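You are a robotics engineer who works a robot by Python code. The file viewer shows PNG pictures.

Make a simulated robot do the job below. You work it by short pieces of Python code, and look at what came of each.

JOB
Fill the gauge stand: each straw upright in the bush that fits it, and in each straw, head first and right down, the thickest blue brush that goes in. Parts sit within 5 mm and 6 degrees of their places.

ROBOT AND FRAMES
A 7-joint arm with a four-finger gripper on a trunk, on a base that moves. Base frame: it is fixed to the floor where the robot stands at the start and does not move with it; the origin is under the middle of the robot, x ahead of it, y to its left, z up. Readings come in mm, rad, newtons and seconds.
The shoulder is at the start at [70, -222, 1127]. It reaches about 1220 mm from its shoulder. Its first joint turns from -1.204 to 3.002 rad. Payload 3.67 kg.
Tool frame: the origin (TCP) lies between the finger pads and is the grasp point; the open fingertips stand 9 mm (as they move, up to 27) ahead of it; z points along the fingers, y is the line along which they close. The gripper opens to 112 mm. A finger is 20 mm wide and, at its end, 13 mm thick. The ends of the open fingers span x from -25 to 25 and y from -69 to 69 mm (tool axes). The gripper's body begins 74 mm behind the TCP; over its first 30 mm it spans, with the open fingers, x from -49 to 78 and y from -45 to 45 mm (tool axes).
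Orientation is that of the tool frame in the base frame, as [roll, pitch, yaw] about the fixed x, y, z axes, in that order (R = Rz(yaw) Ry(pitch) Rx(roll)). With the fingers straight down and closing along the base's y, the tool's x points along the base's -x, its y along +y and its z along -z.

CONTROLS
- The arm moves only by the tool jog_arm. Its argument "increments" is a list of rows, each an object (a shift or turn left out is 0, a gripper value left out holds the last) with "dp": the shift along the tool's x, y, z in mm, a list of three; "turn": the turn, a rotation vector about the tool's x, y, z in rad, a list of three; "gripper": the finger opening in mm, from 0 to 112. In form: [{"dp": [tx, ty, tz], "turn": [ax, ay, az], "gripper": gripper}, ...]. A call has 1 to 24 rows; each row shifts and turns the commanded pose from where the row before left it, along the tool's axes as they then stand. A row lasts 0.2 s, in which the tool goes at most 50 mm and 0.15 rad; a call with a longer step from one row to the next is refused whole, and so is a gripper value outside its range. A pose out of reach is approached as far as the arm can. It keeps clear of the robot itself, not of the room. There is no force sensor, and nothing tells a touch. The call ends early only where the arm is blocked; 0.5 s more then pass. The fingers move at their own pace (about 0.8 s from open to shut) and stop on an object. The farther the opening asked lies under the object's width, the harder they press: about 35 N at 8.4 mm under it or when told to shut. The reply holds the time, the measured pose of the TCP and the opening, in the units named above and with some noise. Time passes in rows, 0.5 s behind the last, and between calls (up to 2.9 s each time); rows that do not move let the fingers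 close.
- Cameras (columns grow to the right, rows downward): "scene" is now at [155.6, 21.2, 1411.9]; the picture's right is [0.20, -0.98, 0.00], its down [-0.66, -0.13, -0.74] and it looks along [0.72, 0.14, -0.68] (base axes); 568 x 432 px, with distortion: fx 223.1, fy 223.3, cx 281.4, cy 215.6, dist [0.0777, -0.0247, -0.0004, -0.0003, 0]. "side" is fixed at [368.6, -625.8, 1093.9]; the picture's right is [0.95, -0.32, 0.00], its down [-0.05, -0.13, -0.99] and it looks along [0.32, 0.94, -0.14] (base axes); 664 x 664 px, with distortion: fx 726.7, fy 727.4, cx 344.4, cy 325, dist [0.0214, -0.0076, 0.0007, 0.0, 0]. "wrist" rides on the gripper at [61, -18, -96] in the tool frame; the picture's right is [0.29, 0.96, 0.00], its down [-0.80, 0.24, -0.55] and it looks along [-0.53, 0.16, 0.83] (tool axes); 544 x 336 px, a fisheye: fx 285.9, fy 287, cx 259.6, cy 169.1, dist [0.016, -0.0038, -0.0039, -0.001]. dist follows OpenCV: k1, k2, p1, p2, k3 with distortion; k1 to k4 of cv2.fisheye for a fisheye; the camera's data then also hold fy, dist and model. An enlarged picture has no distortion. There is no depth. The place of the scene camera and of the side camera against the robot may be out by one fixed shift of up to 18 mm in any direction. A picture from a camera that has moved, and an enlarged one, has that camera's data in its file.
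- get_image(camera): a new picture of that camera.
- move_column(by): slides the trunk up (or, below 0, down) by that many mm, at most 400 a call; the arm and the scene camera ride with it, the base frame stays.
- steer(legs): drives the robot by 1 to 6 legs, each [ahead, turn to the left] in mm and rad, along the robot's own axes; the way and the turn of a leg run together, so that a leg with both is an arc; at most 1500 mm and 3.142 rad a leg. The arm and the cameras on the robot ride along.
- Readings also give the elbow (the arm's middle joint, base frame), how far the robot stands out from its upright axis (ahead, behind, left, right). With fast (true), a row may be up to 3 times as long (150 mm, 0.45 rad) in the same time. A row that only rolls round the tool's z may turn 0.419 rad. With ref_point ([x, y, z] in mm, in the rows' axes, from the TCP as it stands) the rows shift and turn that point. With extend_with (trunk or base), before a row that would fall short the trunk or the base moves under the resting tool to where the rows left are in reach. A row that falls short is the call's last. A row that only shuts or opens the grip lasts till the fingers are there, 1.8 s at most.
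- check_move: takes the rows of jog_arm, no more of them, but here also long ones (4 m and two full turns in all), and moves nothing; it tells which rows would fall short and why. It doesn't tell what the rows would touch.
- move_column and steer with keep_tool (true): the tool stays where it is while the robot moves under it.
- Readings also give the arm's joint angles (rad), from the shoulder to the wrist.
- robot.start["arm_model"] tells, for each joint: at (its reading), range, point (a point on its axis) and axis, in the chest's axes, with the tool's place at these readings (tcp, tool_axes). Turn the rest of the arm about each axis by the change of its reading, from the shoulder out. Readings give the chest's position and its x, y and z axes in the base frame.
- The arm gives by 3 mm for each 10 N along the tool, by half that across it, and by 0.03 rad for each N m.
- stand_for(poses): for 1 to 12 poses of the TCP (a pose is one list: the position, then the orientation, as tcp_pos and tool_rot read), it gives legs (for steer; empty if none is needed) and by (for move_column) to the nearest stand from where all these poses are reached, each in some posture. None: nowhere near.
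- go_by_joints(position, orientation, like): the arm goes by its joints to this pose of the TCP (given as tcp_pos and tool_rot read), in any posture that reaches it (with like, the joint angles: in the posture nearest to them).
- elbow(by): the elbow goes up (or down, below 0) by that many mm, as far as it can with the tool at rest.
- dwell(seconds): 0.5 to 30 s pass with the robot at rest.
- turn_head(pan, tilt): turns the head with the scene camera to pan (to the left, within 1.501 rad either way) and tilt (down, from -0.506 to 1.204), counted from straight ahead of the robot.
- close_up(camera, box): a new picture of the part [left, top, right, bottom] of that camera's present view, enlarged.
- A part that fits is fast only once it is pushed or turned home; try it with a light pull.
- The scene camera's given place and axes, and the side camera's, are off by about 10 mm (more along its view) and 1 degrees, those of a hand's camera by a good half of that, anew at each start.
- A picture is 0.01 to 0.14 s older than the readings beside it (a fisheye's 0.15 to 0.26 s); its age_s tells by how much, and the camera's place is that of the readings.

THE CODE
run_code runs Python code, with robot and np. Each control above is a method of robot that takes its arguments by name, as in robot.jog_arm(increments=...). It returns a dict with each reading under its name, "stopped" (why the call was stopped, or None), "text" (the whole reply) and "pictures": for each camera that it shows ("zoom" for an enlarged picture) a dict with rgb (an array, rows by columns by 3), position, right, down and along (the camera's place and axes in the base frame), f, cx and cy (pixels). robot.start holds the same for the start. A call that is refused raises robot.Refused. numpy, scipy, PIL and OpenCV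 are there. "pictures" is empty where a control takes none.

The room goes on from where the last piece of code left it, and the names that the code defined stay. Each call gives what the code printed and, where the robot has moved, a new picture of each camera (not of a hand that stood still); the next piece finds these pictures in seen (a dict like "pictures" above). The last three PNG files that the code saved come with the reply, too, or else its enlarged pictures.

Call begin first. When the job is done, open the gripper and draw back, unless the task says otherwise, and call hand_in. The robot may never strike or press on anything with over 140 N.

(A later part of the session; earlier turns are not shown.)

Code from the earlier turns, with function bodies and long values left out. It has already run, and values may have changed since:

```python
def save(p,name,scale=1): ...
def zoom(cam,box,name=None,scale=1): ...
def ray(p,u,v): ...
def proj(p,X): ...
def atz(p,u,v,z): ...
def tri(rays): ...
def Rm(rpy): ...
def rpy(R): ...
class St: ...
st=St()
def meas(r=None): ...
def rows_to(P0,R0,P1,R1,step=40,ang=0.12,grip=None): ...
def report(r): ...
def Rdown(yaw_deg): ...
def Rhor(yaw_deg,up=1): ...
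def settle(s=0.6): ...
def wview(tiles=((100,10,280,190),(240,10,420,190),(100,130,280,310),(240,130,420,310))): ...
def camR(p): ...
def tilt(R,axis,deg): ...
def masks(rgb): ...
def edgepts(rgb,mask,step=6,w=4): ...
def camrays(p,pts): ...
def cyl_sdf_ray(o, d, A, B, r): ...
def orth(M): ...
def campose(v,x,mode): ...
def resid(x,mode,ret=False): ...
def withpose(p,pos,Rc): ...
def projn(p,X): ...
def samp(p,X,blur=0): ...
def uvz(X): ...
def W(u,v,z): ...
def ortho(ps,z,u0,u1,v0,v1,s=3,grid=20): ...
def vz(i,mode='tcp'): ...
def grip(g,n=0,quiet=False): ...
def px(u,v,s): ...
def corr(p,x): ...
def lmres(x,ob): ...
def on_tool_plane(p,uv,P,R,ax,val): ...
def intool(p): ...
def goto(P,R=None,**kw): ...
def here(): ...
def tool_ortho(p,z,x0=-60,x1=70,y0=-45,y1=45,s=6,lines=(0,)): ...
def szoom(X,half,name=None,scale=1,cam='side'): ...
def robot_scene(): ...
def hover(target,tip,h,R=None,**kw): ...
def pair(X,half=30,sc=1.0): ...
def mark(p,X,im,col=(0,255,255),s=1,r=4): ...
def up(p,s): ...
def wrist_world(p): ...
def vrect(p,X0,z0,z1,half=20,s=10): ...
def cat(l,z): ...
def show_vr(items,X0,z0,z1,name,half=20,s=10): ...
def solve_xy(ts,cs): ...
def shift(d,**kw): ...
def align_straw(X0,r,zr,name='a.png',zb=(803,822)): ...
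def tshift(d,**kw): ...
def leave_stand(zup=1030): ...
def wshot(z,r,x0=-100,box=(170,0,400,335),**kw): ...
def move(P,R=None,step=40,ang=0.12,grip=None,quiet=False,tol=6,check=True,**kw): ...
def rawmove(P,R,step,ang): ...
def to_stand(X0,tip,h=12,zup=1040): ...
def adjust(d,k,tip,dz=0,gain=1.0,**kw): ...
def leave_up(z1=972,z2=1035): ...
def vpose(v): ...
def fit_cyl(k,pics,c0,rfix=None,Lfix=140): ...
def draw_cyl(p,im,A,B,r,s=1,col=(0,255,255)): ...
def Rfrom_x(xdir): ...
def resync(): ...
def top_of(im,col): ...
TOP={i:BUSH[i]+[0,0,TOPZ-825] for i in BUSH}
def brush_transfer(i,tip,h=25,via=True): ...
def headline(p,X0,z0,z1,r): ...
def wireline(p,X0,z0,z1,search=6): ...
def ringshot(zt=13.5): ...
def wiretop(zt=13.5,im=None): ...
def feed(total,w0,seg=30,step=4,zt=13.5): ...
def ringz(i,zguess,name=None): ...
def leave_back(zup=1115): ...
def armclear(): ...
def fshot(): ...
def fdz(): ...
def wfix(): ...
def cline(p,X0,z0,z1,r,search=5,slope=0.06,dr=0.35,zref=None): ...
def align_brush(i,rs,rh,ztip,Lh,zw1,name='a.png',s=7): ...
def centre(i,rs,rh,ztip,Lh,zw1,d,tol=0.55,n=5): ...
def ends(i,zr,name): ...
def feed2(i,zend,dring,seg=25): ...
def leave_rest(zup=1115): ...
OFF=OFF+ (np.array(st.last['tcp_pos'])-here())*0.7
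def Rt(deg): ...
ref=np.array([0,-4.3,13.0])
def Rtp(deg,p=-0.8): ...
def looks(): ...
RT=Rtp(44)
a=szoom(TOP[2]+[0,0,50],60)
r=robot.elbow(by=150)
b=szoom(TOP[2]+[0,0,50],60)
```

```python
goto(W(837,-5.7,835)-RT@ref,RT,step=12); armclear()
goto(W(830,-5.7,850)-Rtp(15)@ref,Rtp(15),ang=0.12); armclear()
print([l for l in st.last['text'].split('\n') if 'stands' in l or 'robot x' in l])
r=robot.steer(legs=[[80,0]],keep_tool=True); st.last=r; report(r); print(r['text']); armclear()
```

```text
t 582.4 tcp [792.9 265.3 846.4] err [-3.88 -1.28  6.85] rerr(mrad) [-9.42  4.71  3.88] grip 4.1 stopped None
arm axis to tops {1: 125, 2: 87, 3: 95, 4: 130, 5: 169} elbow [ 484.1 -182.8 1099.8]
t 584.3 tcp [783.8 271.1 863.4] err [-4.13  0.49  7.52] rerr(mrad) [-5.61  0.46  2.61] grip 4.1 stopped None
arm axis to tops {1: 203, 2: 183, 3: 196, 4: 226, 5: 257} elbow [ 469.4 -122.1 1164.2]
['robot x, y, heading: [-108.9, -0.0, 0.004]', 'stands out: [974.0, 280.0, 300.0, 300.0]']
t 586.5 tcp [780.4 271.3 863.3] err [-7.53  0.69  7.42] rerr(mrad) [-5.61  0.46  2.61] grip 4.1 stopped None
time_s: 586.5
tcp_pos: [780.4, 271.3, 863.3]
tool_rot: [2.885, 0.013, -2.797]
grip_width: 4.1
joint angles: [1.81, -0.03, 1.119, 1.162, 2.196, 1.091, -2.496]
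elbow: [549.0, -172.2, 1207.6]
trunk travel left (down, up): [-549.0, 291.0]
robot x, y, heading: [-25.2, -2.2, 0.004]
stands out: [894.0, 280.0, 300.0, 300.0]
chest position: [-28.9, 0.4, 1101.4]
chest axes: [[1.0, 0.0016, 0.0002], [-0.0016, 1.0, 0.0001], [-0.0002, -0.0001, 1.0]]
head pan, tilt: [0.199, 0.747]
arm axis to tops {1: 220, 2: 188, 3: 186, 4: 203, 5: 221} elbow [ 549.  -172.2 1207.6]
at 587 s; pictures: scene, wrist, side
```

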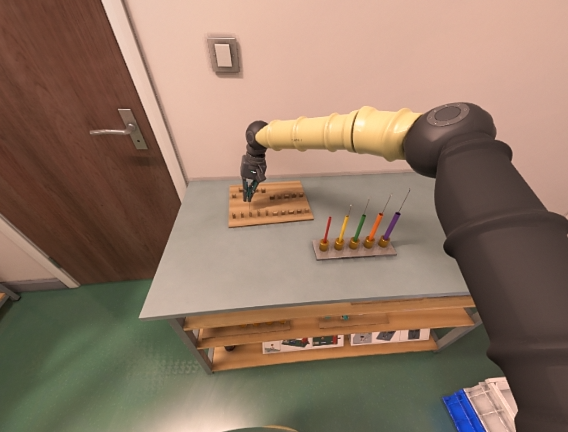

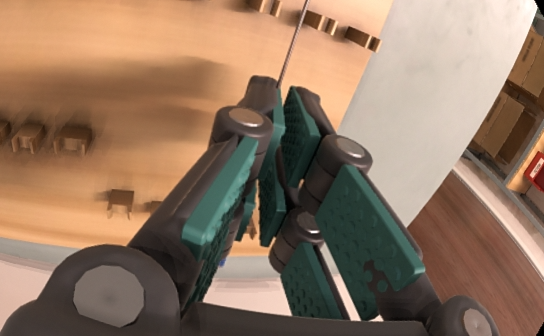

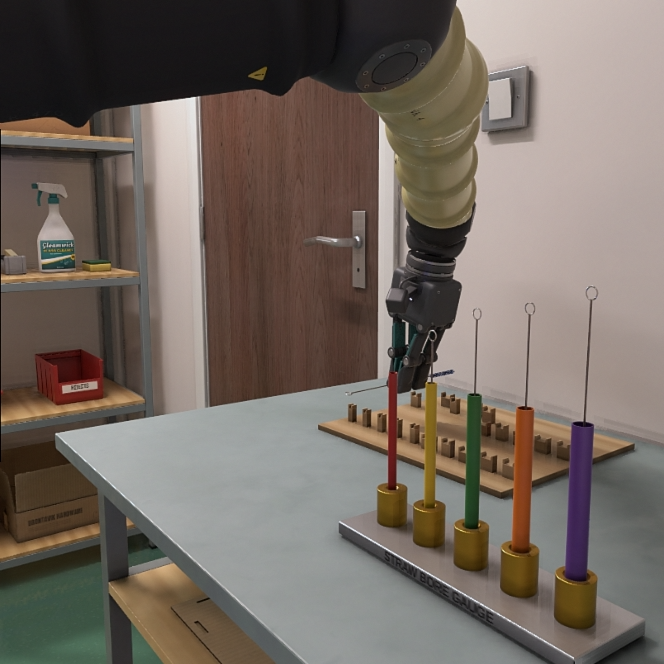

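```python
r=robot.move_column(by=60,keep_tool=True); st.last=r; report(r); armclear()
r=robot.elbow(by=120); st.last=r; report(r); armclear()
OFF=OFF+(np.array(r['tcp_pos'])-here())*0.8; print(OFF)
goto(W(835,-5.7,840)-Rtp(32)@ref,Rtp(32),ang=0.12); armclear(); print(st.last['joint angles'],st.last['chest position'])
```

```text
t 588.2 tcp [781.6 271.9 862.1] err [-6.33  1.29  6.22] rerr(mrad) [-5.61  0.45  4.61] grip 4.1 stopped None
arm axis to tops {1: 234, 2: 205, 3: 204, 4: 221, 5: 239} elbow [ 551.2 -165.2 1234.6]
t 589.8 tcp [781.6 271.4 862.2] err [-6.33  0.79  6.32] rerr(mrad) [-6.29  2.33  4.62] grip 4.1 stopped None
arm axis to tops {1: 282, 2: 270, 3: 284, 4: 312, 5: 340} elbow [ 509.9  -73.  1331. ]
[-5.7   0.44  6.62]
t 591.6 tcp [792.4 266.  853.2] err [-4.13 -1.03  6.51] rerr(mrad) [-2.99  2.9   2.28] grip 4.1 stopped None
arm axis to tops {1: 217, 2: 186, 3: 184, 4: 203, 5: 223} elbow [ 553.6 -179.  1250.4]
[1.787, -0.024, 0.899, 1.138, 2.717, 0.836, -2.897] [-29.4, -1.2, 1161.7]
at 592 s; pictures: scene, wrist, side
```

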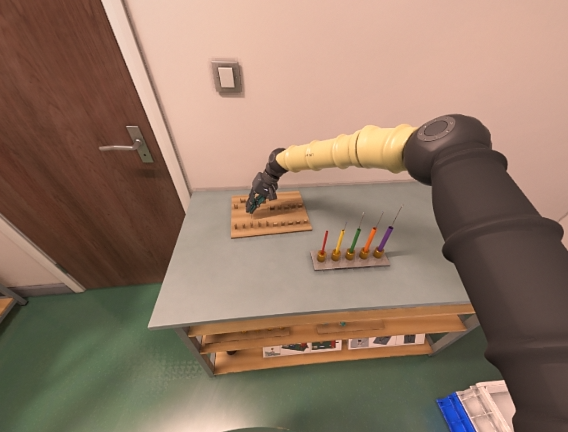

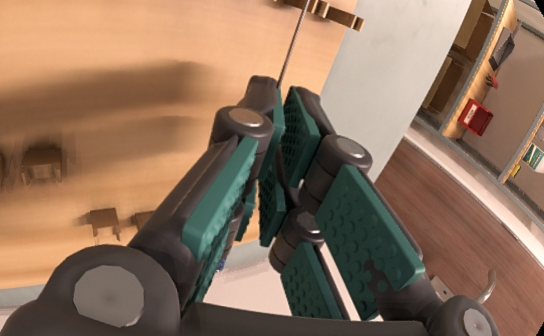

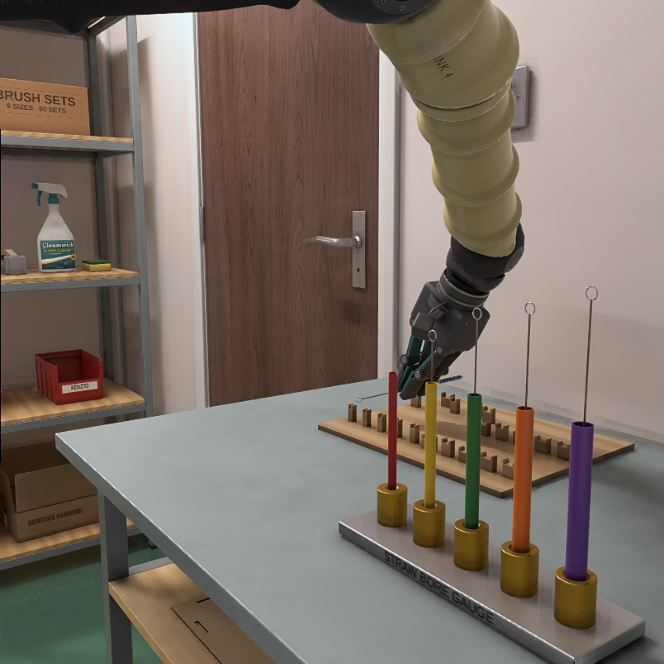

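```python
OFF=OFF+(np.array(st.last['tcp_pos'])-here())*0.5
RT=Rtp(45)
goto(W(837,-5.5,830)-RT@ref,RT,ang=0.08); armclear(); print(st.last['joint angles'],st.last['chest position'])
goto(W(837,-5.5,817)-RT@ref,RT,step=5); armclear(); print(st.last['joint angles'],st.last['chest position'])
settle(0.5); report(st.last); looks()
```

```text
t 592.6 tcp [794.4 265.7 843.3] err [-4.14 -0.18  7.63] rerr(mrad) [-10.35  -2.98   2.85] grip 4.1 stopped None
arm axis to tops {1: 163, 2: 117, 3: 101, 4: 112, 5: 132} elbow [ 562.  -235.7 1156.7]
[1.62, 0.098, 1.154, 1.126, 2.616, 0.873, -2.944] [-30.7, 0.1, 1147.2]
t 593.6 tcp [793.6 265.2 828.6] err [-4.94 -0.68  5.93] rerr(mrad) [-4.09  0.31  3.98] grip 4.1 stopped None
arm axis to tops {1: 151, 2: 104, 3: 85, 4: 98, 5: 119} elbow [ 563.9 -239.5 1141.3]
[1.606, 0.103, 1.168, 1.126, 2.601, 0.873, -2.941] [-30.2, -0.3, 1137.0]
t 594.1 tcp [793.3 265.5 828.9] err [-5.24 -0.38  6.23] rerr(mrad) [-5.97 -0.36  3.94] grip 4.1 stopped None
at 594 s; pictures: scene, wrist, side, s.png, c.png, z.png
```

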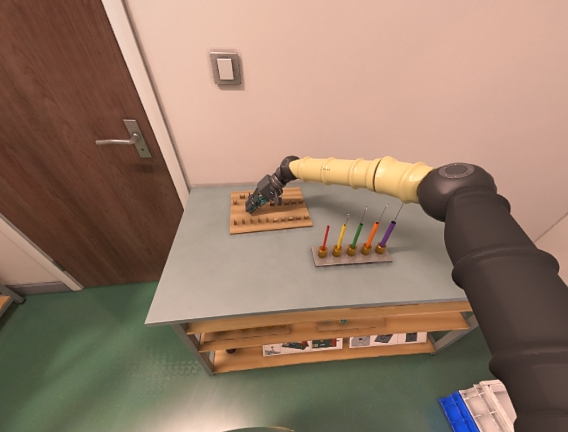

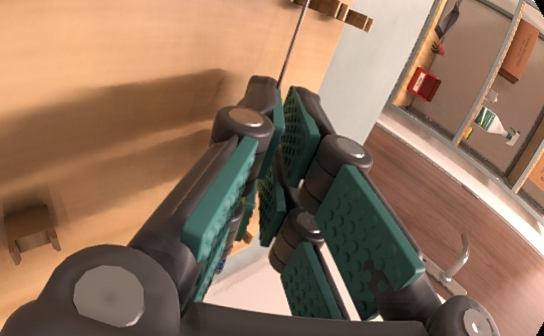

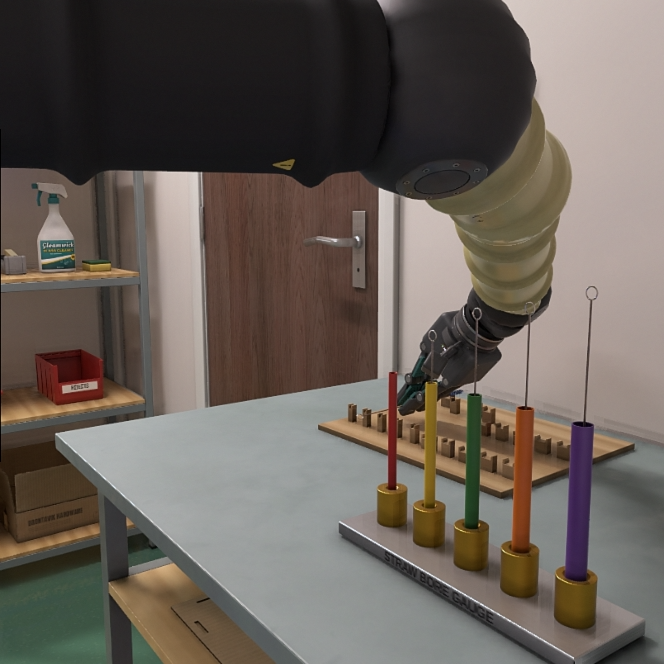

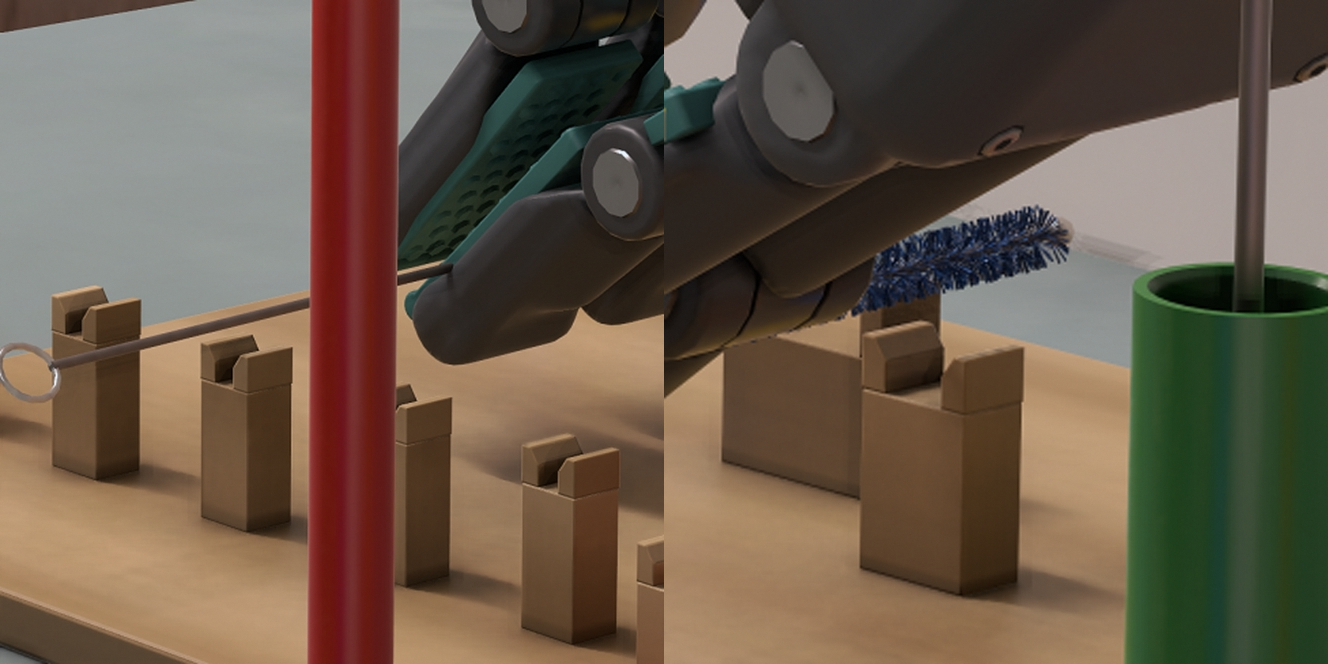

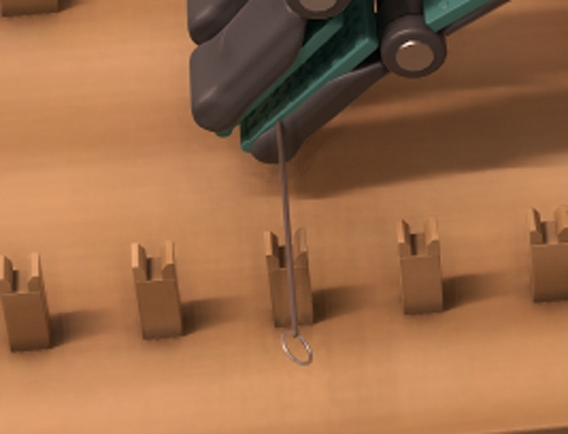

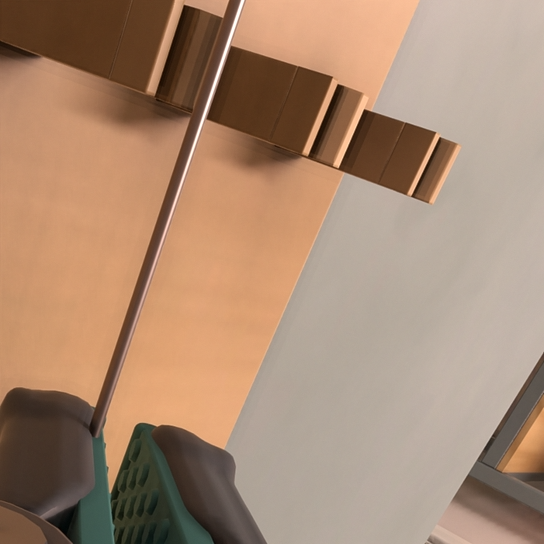

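```python
def elb(by=150):
    r=robot.elbow(by=by); st.last=r; armclear(); return r
elb()
grip(12,1)
ref=np.array([0,-8.2,12.7])
RT=Rtp(43,-3.5)
goto(W(837,-5.2,817)-RT@ref,RT,ang=0.04,step=4); armclear(); elb(); print(st.last['joint angles'],st.last['chest position'])
settle(0.5); report(st.last); looks()
```

```text
arm axis to tops {1: 157, 2: 112, 3: 97, 4: 110, 5: 131} elbow [ 564.6 -231.8 1159. ]
t 595.9 tcp [793.3 265.6 828.5] err [-5.24 -0.28  5.83] rerr(mrad) [-5.97 -0.36  3.94] grip 11.9 stopped None
t 596.9 tcp [791.7 270.3 832.4] err [-4.88  1.1   7.11] rerr(mrad) [-6.14 -2.56  3.48] grip 11.9 stopped None
arm axis to tops {1: 159, 2: 116, 3: 103, 4: 118, 5: 138} elbow [ 561.9 -232.6 1164.3]
arm axis to tops {1: 164, 2: 123, 3: 112, 4: 127, 5: 147} elbow [ 561.2 -228.8 1179.5]
[1.667, 0.072, 1.051, 1.154, 2.697, 0.789, -3.004] [-29.2, -0.7, 1149.0]
t 598.4 tcp [791.8 269.3 831.6] err [-4.78  0.1   6.31] rerr(mrad) [-6.14 -2.56  3.48] grip 11.9 stopped None
at 598 s; pictures: scene, wrist, side, s.png, c.png, z.png
```

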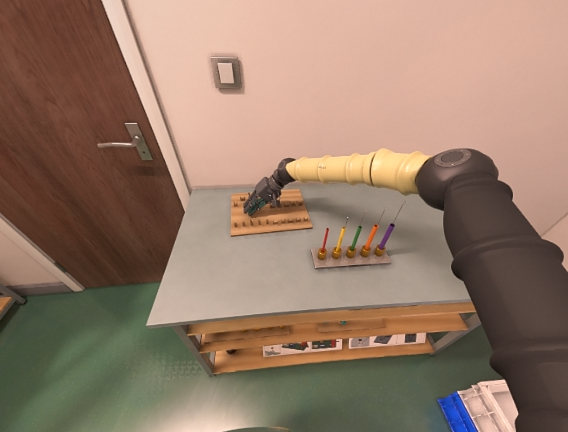

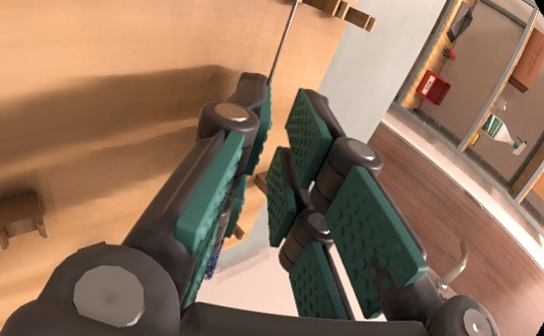

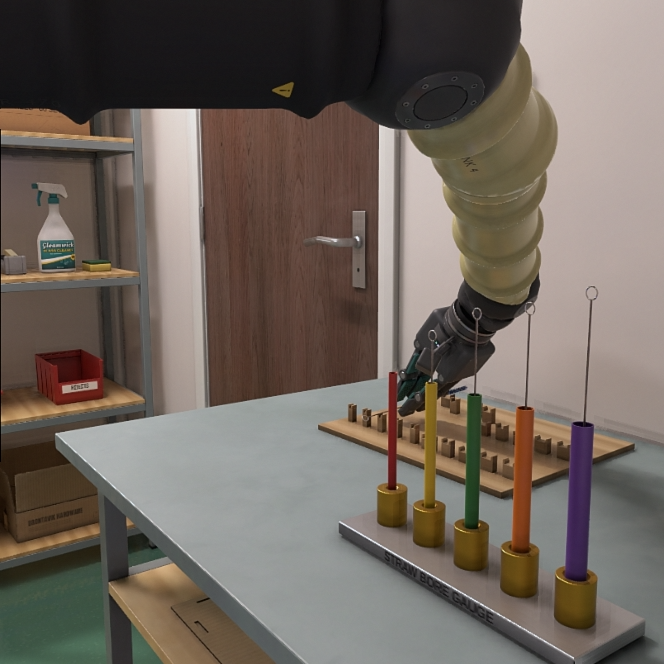

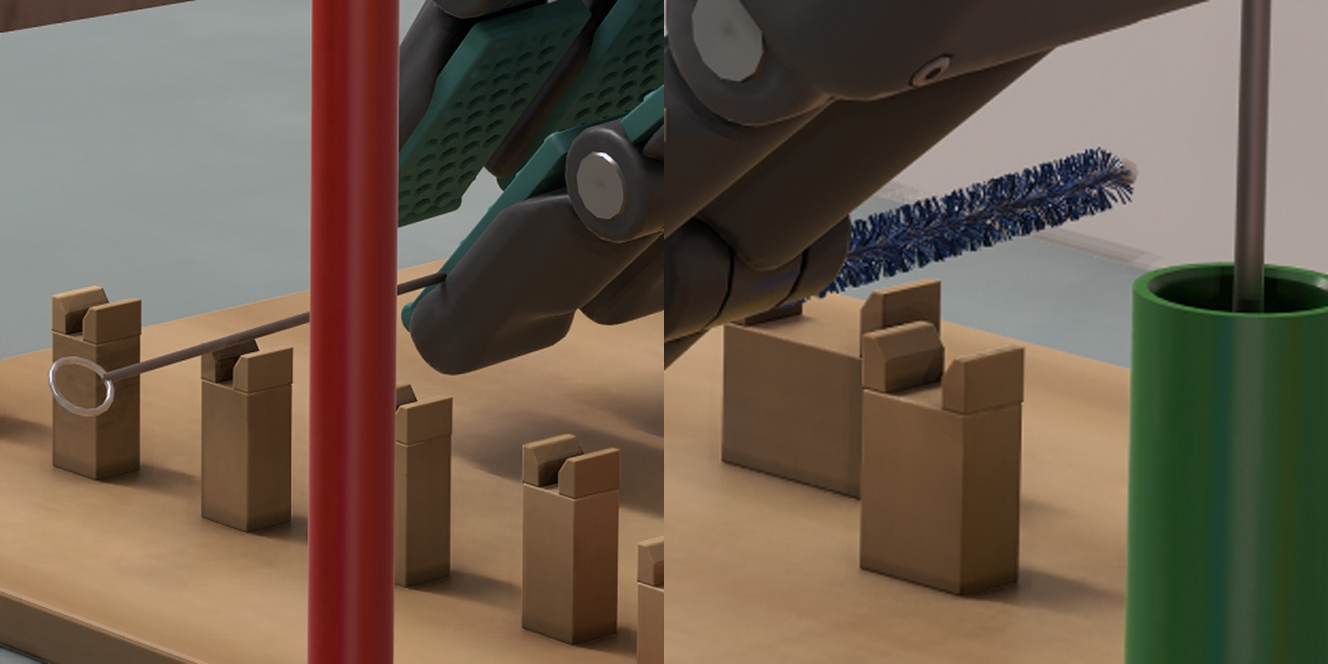

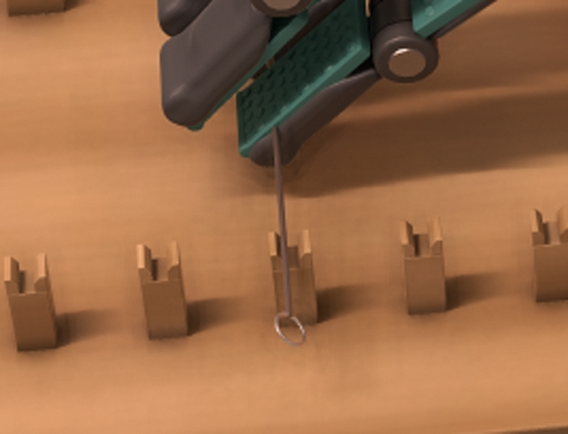

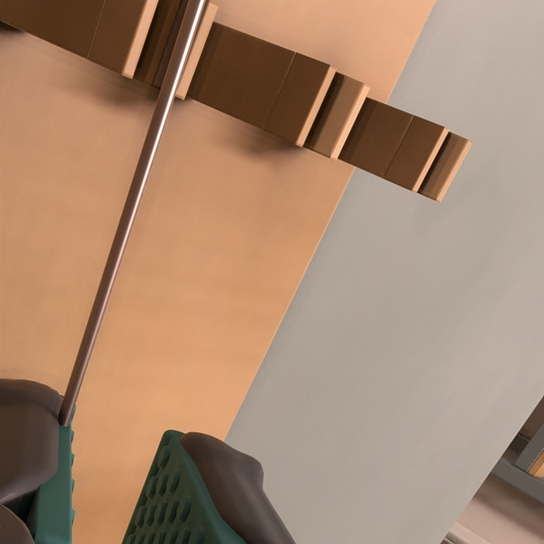

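```python
goto(W(835,-5.7,807.5)-RT@ref,RT,step=3); armclear()
report(st.last); looks()
```

```text
t 599.7 tcp [789.9 267.8 823.6] err [-4.95 -0.27  7.81] rerr(mrad) [-6.88  2.49  3.55] grip 11.9 stopped None
arm axis to tops {1: 150, 2: 105, 3: 91, 4: 107, 5: 129} elbow [ 560.2 -236.2 1150.9]
t 599.7 tcp [789.9 267.8 823.6] err [-4.95 -0.27  7.81] rerr(mrad) [-6.88  2.49  3.55] grip 11.9 stopped None
at 600 s; pictures: scene, wrist, side, s.png, c.png, z.png
```

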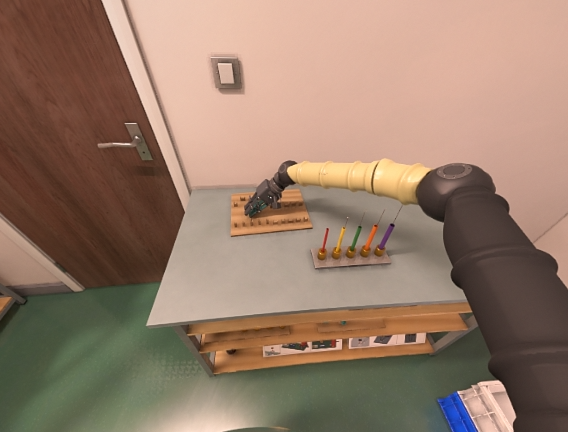

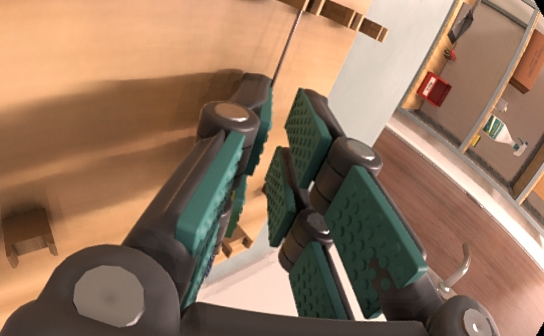

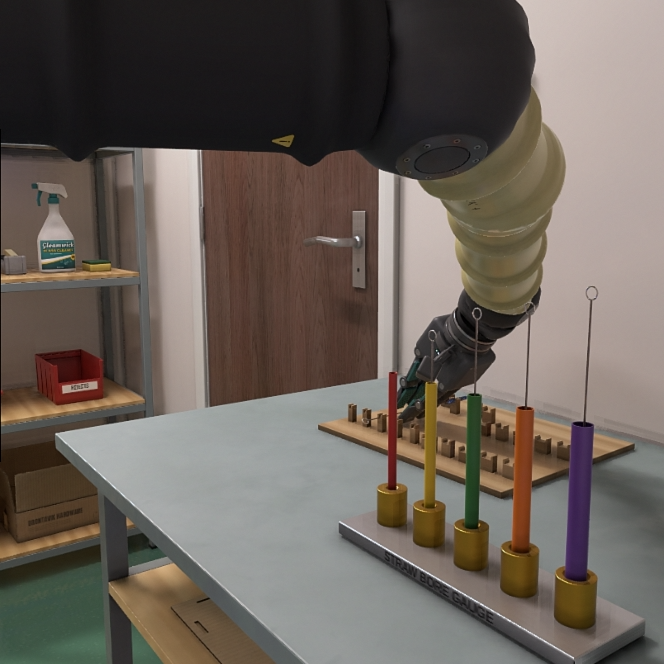

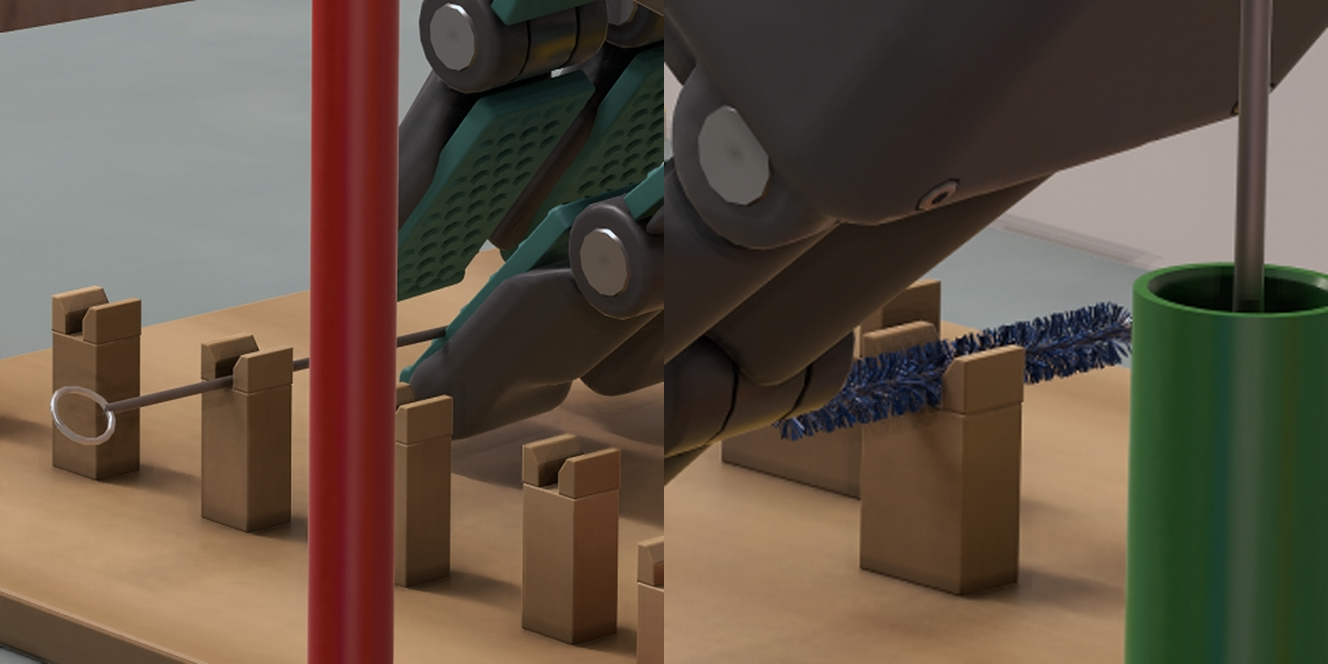

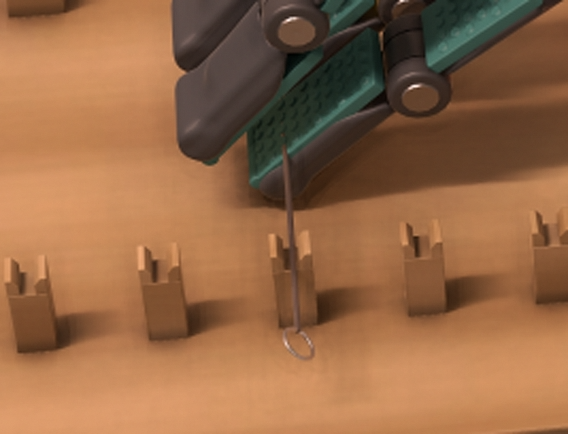

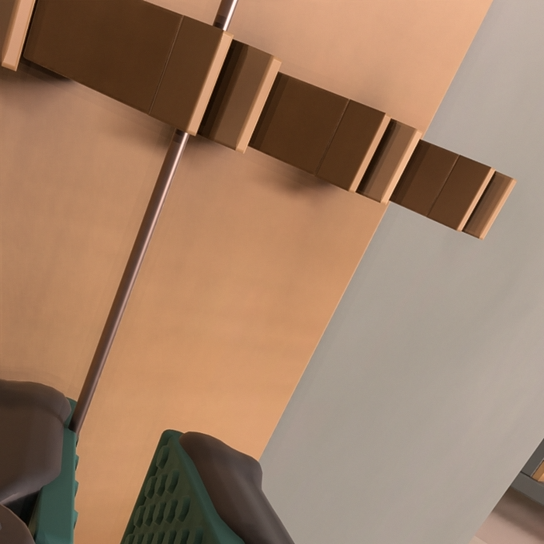

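```python
RT=Rtp(43,-2.0)
goto(W(835,-5.7,805)-RT@ref,RT,step=1.5,ang=0.015); armclear()
looks()
```

```text
t 600.5 tcp [787.7 268.7 821.1] err [-7.52  0.5   7.79] rerr(mrad) [-4.57 -4.31  3.68] grip 11.4 stopped None
arm axis to tops {1: 144, 2: 98, 3: 83, 4: 98, 5: 121} elbow [ 560.2 -240.2 1138.7]
at 600 s; pictures: scene, wrist, side, s.png, c.png, z.png
```

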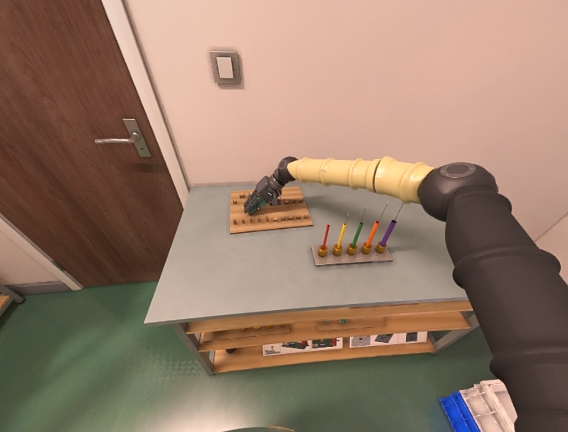

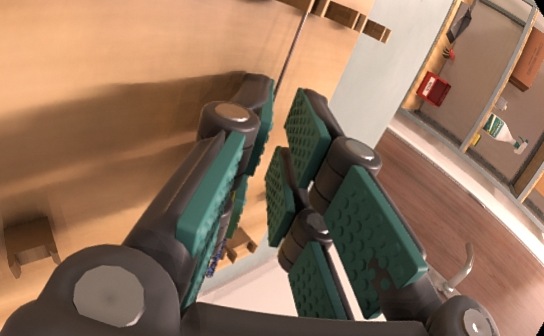

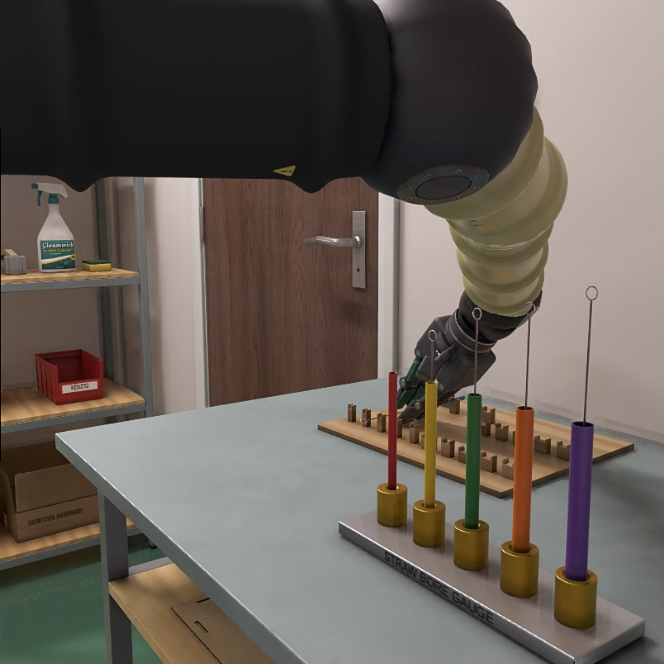

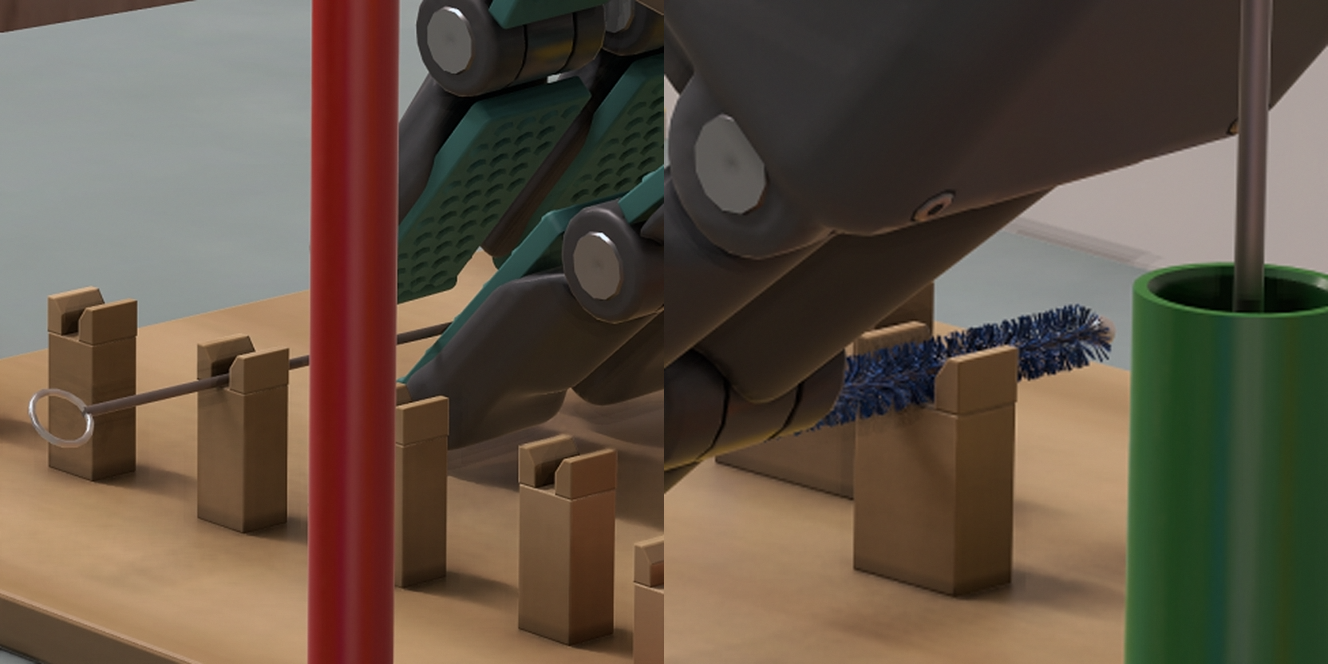

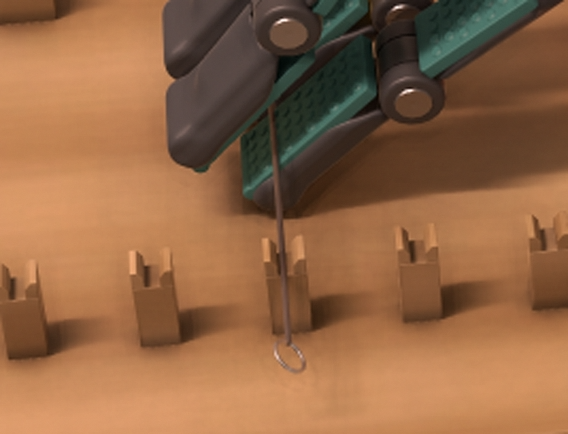

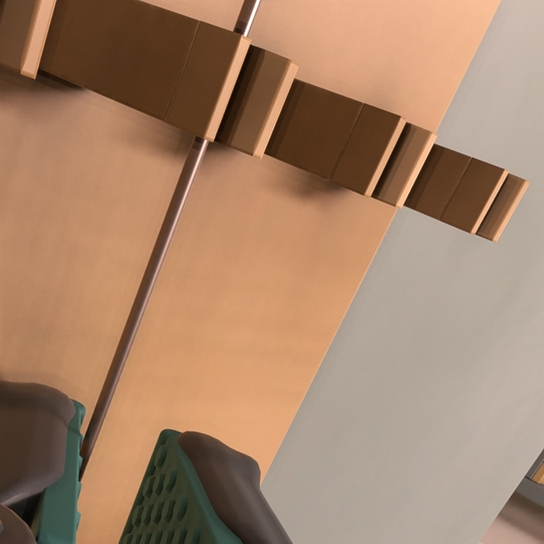

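```python
elb(); settle(0.5); report(st.last)
z=zoom('wrist',(190,140,330,300),'z.png')
c=szoom(W(850,-5,812),28,'c.png',cam='scene')
s=szoom(W(920,-5,812),28); s2=szoom(W(790,-5,812),45); save(np.hstack([s2['rgb'],s['rgb']]),'s.png')
```

```text
arm axis to tops {1: 156, 2: 114, 3: 104, 4: 121, 5: 143} elbow [ 560.4 -224.6 1171.1]
t 601.9 tcp [787.5 269.2 820.7] err [-7.72  1.    7.39] rerr(mrad) [ 0.47 -3.57  3.88] grip 11.4 stopped None
at 602 s; pictures: scene, wrist, side, z.png, c.png, s.png
```

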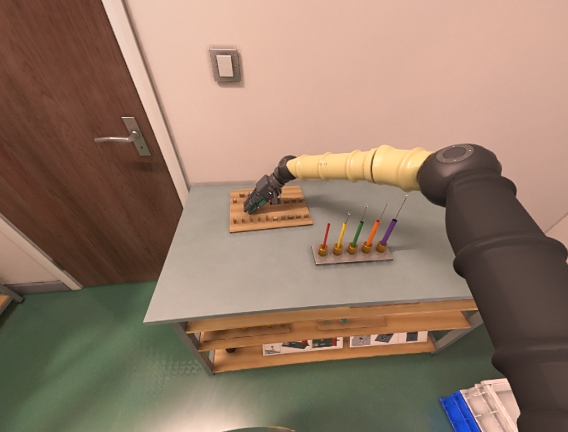

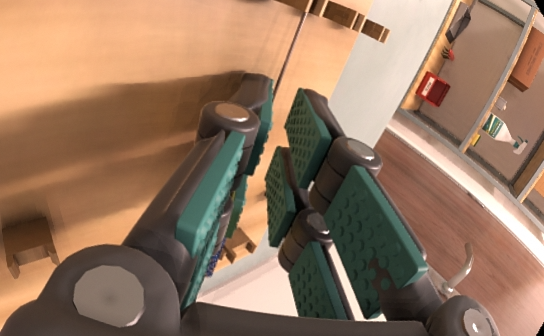

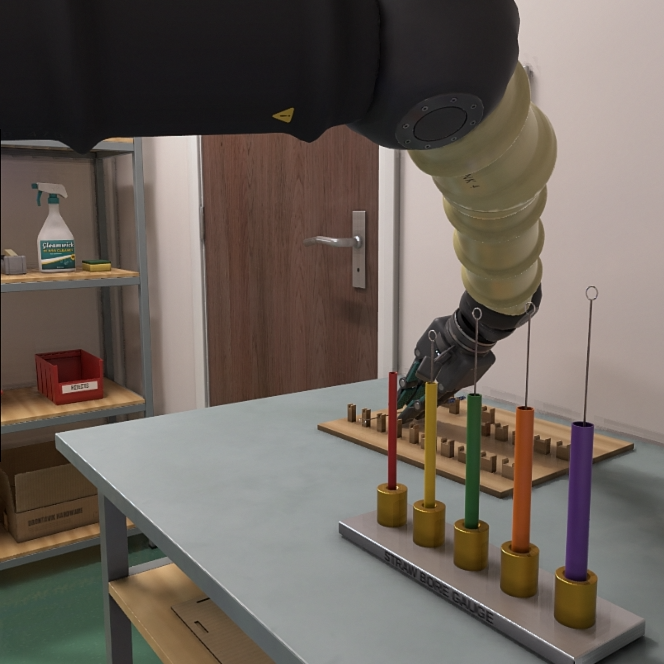

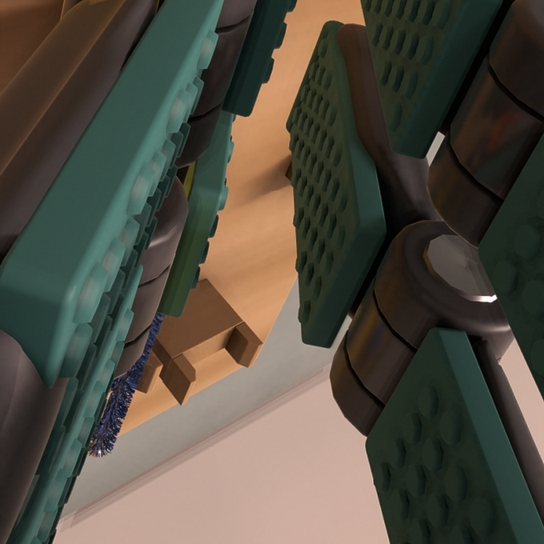

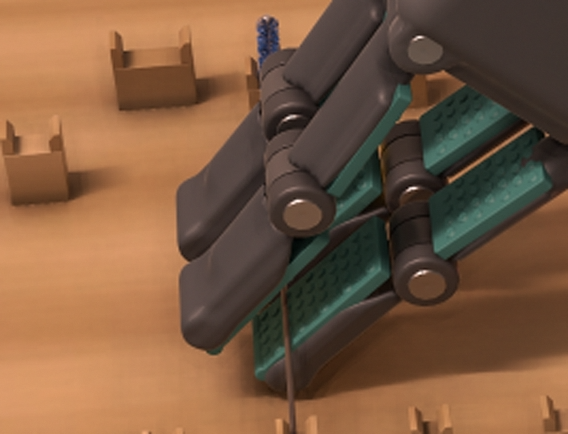

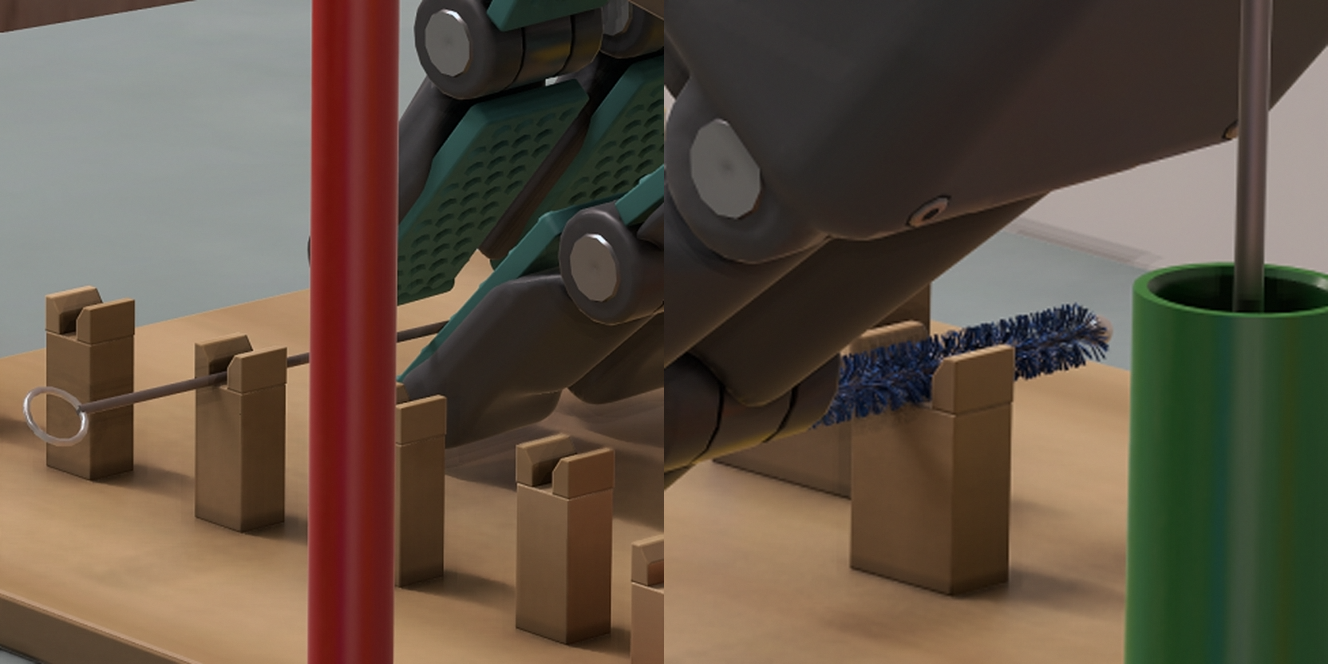

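```python
goto(W(835,-6.2,807)-RT@ref,RT,step=2); 
s=szoom(W(920,-5,812),28); s2=szoom(W(790,-5,812),45); save(np.hstack([s2['rgb'],s['rgb']]),'s0.png')
goto(W(829,-6.2,807)-RT@ref,RT,step=3); armclear()
s=szoom(W(920,-5,812),28); s2=szoom(W(790,-5,812),45); save(np.hstack([s2['rgb'],s['rgb']]),'s.png')
z=zoom('wrist',(230,0,390,160),'z.png')
```

```text
t 602.7 tcp [787.7 268.3 821.4] err [-7.69  0.57  6.09] rerr(mrad) [-1.81 -0.14  7.84] grip 11.9 stopped None
t 603.5 tcp [784.4 265.3 821. ] err [-5.32 -0.44  5.69] rerr(mrad) [-1.81 -0.14  7.84] grip 11.9 stopped None
arm axis to tops {1: 147, 2: 102, 3: 88, 4: 103, 5: 125} elbow [ 557.7 -244.3 1150.2]
at 604 s; pictures: scene, wrist, side, s0.png, s.png, z.png
```

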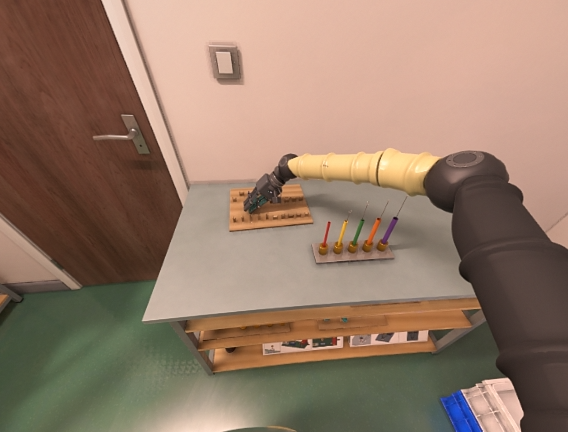

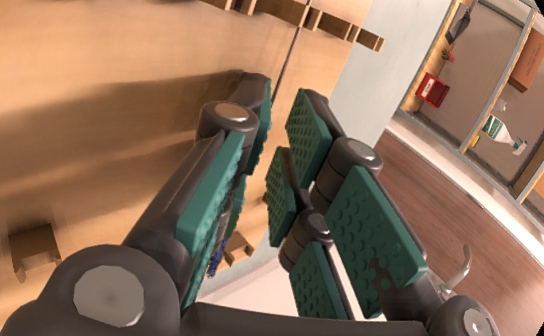

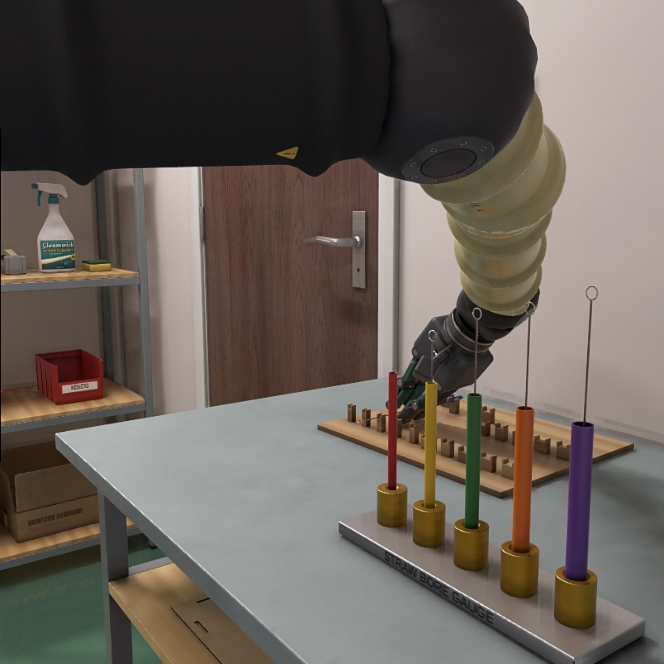

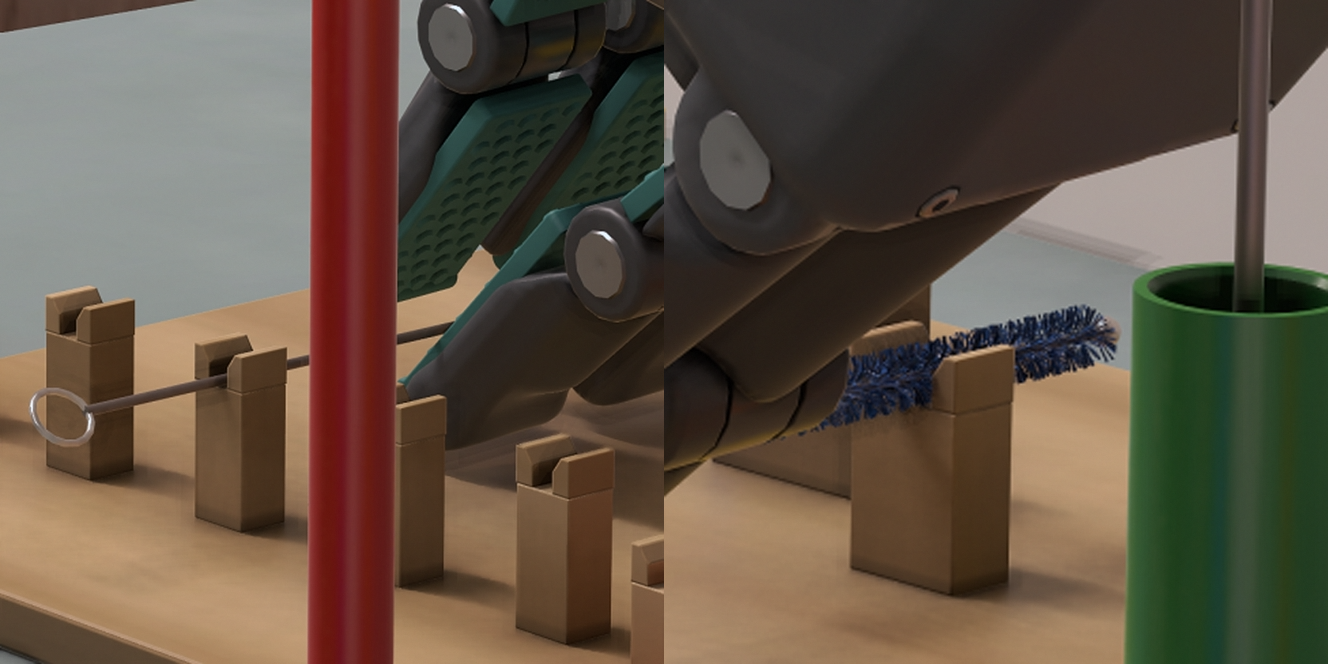

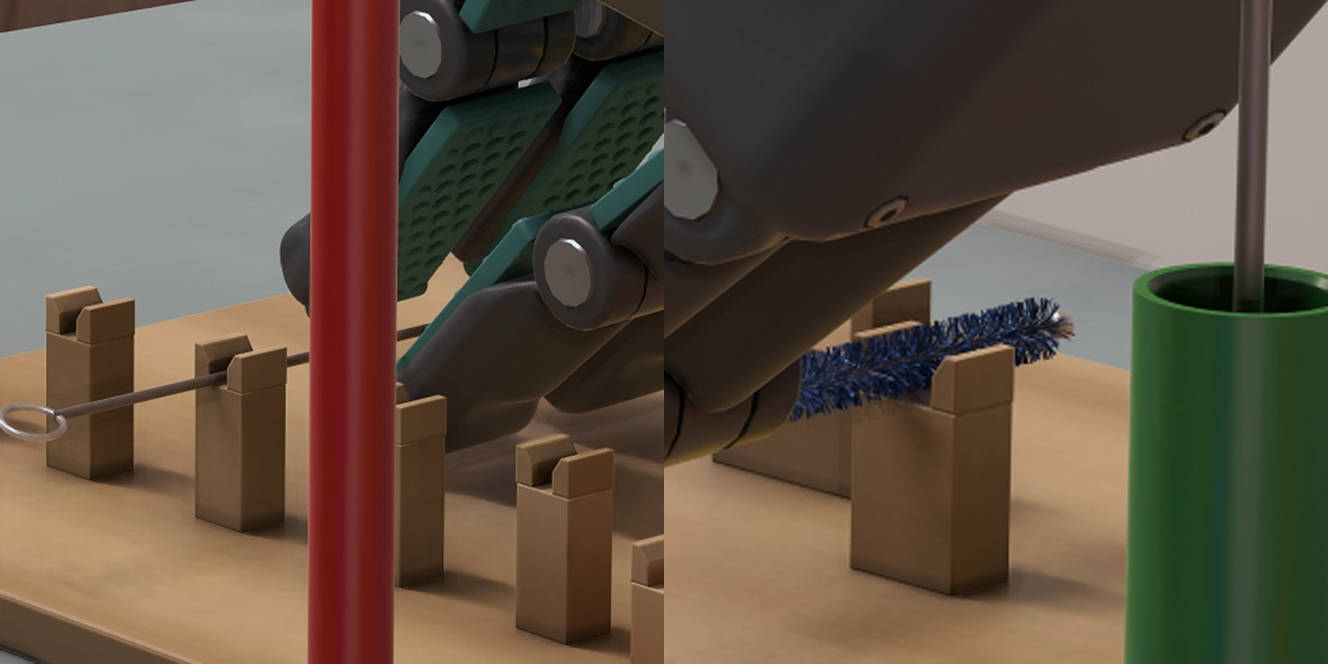

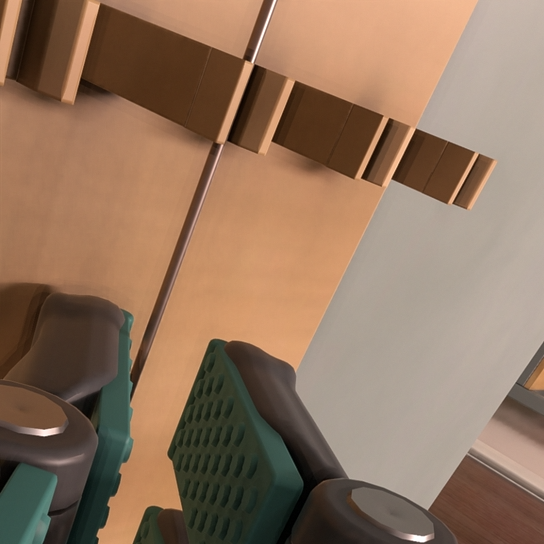

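```python
settle(0.8); report(st.last)
s=szoom(W(920,-5,812),28); s2=szoom(W(790,-5,812),45); save(np.hstack([s2['rgb'],s['rgb']]),'s.png')
z=zoom('wrist',(190,0,400,300),'z.png')
c=szoom(W(830,-5,812),45,'c.png',cam='scene')
```

```text
t 605.0 tcp [784.8 265.1 821. ] err [-4.92 -0.64  5.69] rerr(mrad) [-0.87  0.2   1.88] grip 11.9 stopped None
at 606 s; pictures: scene, wrist, side, s.png, z.png, c.png
```

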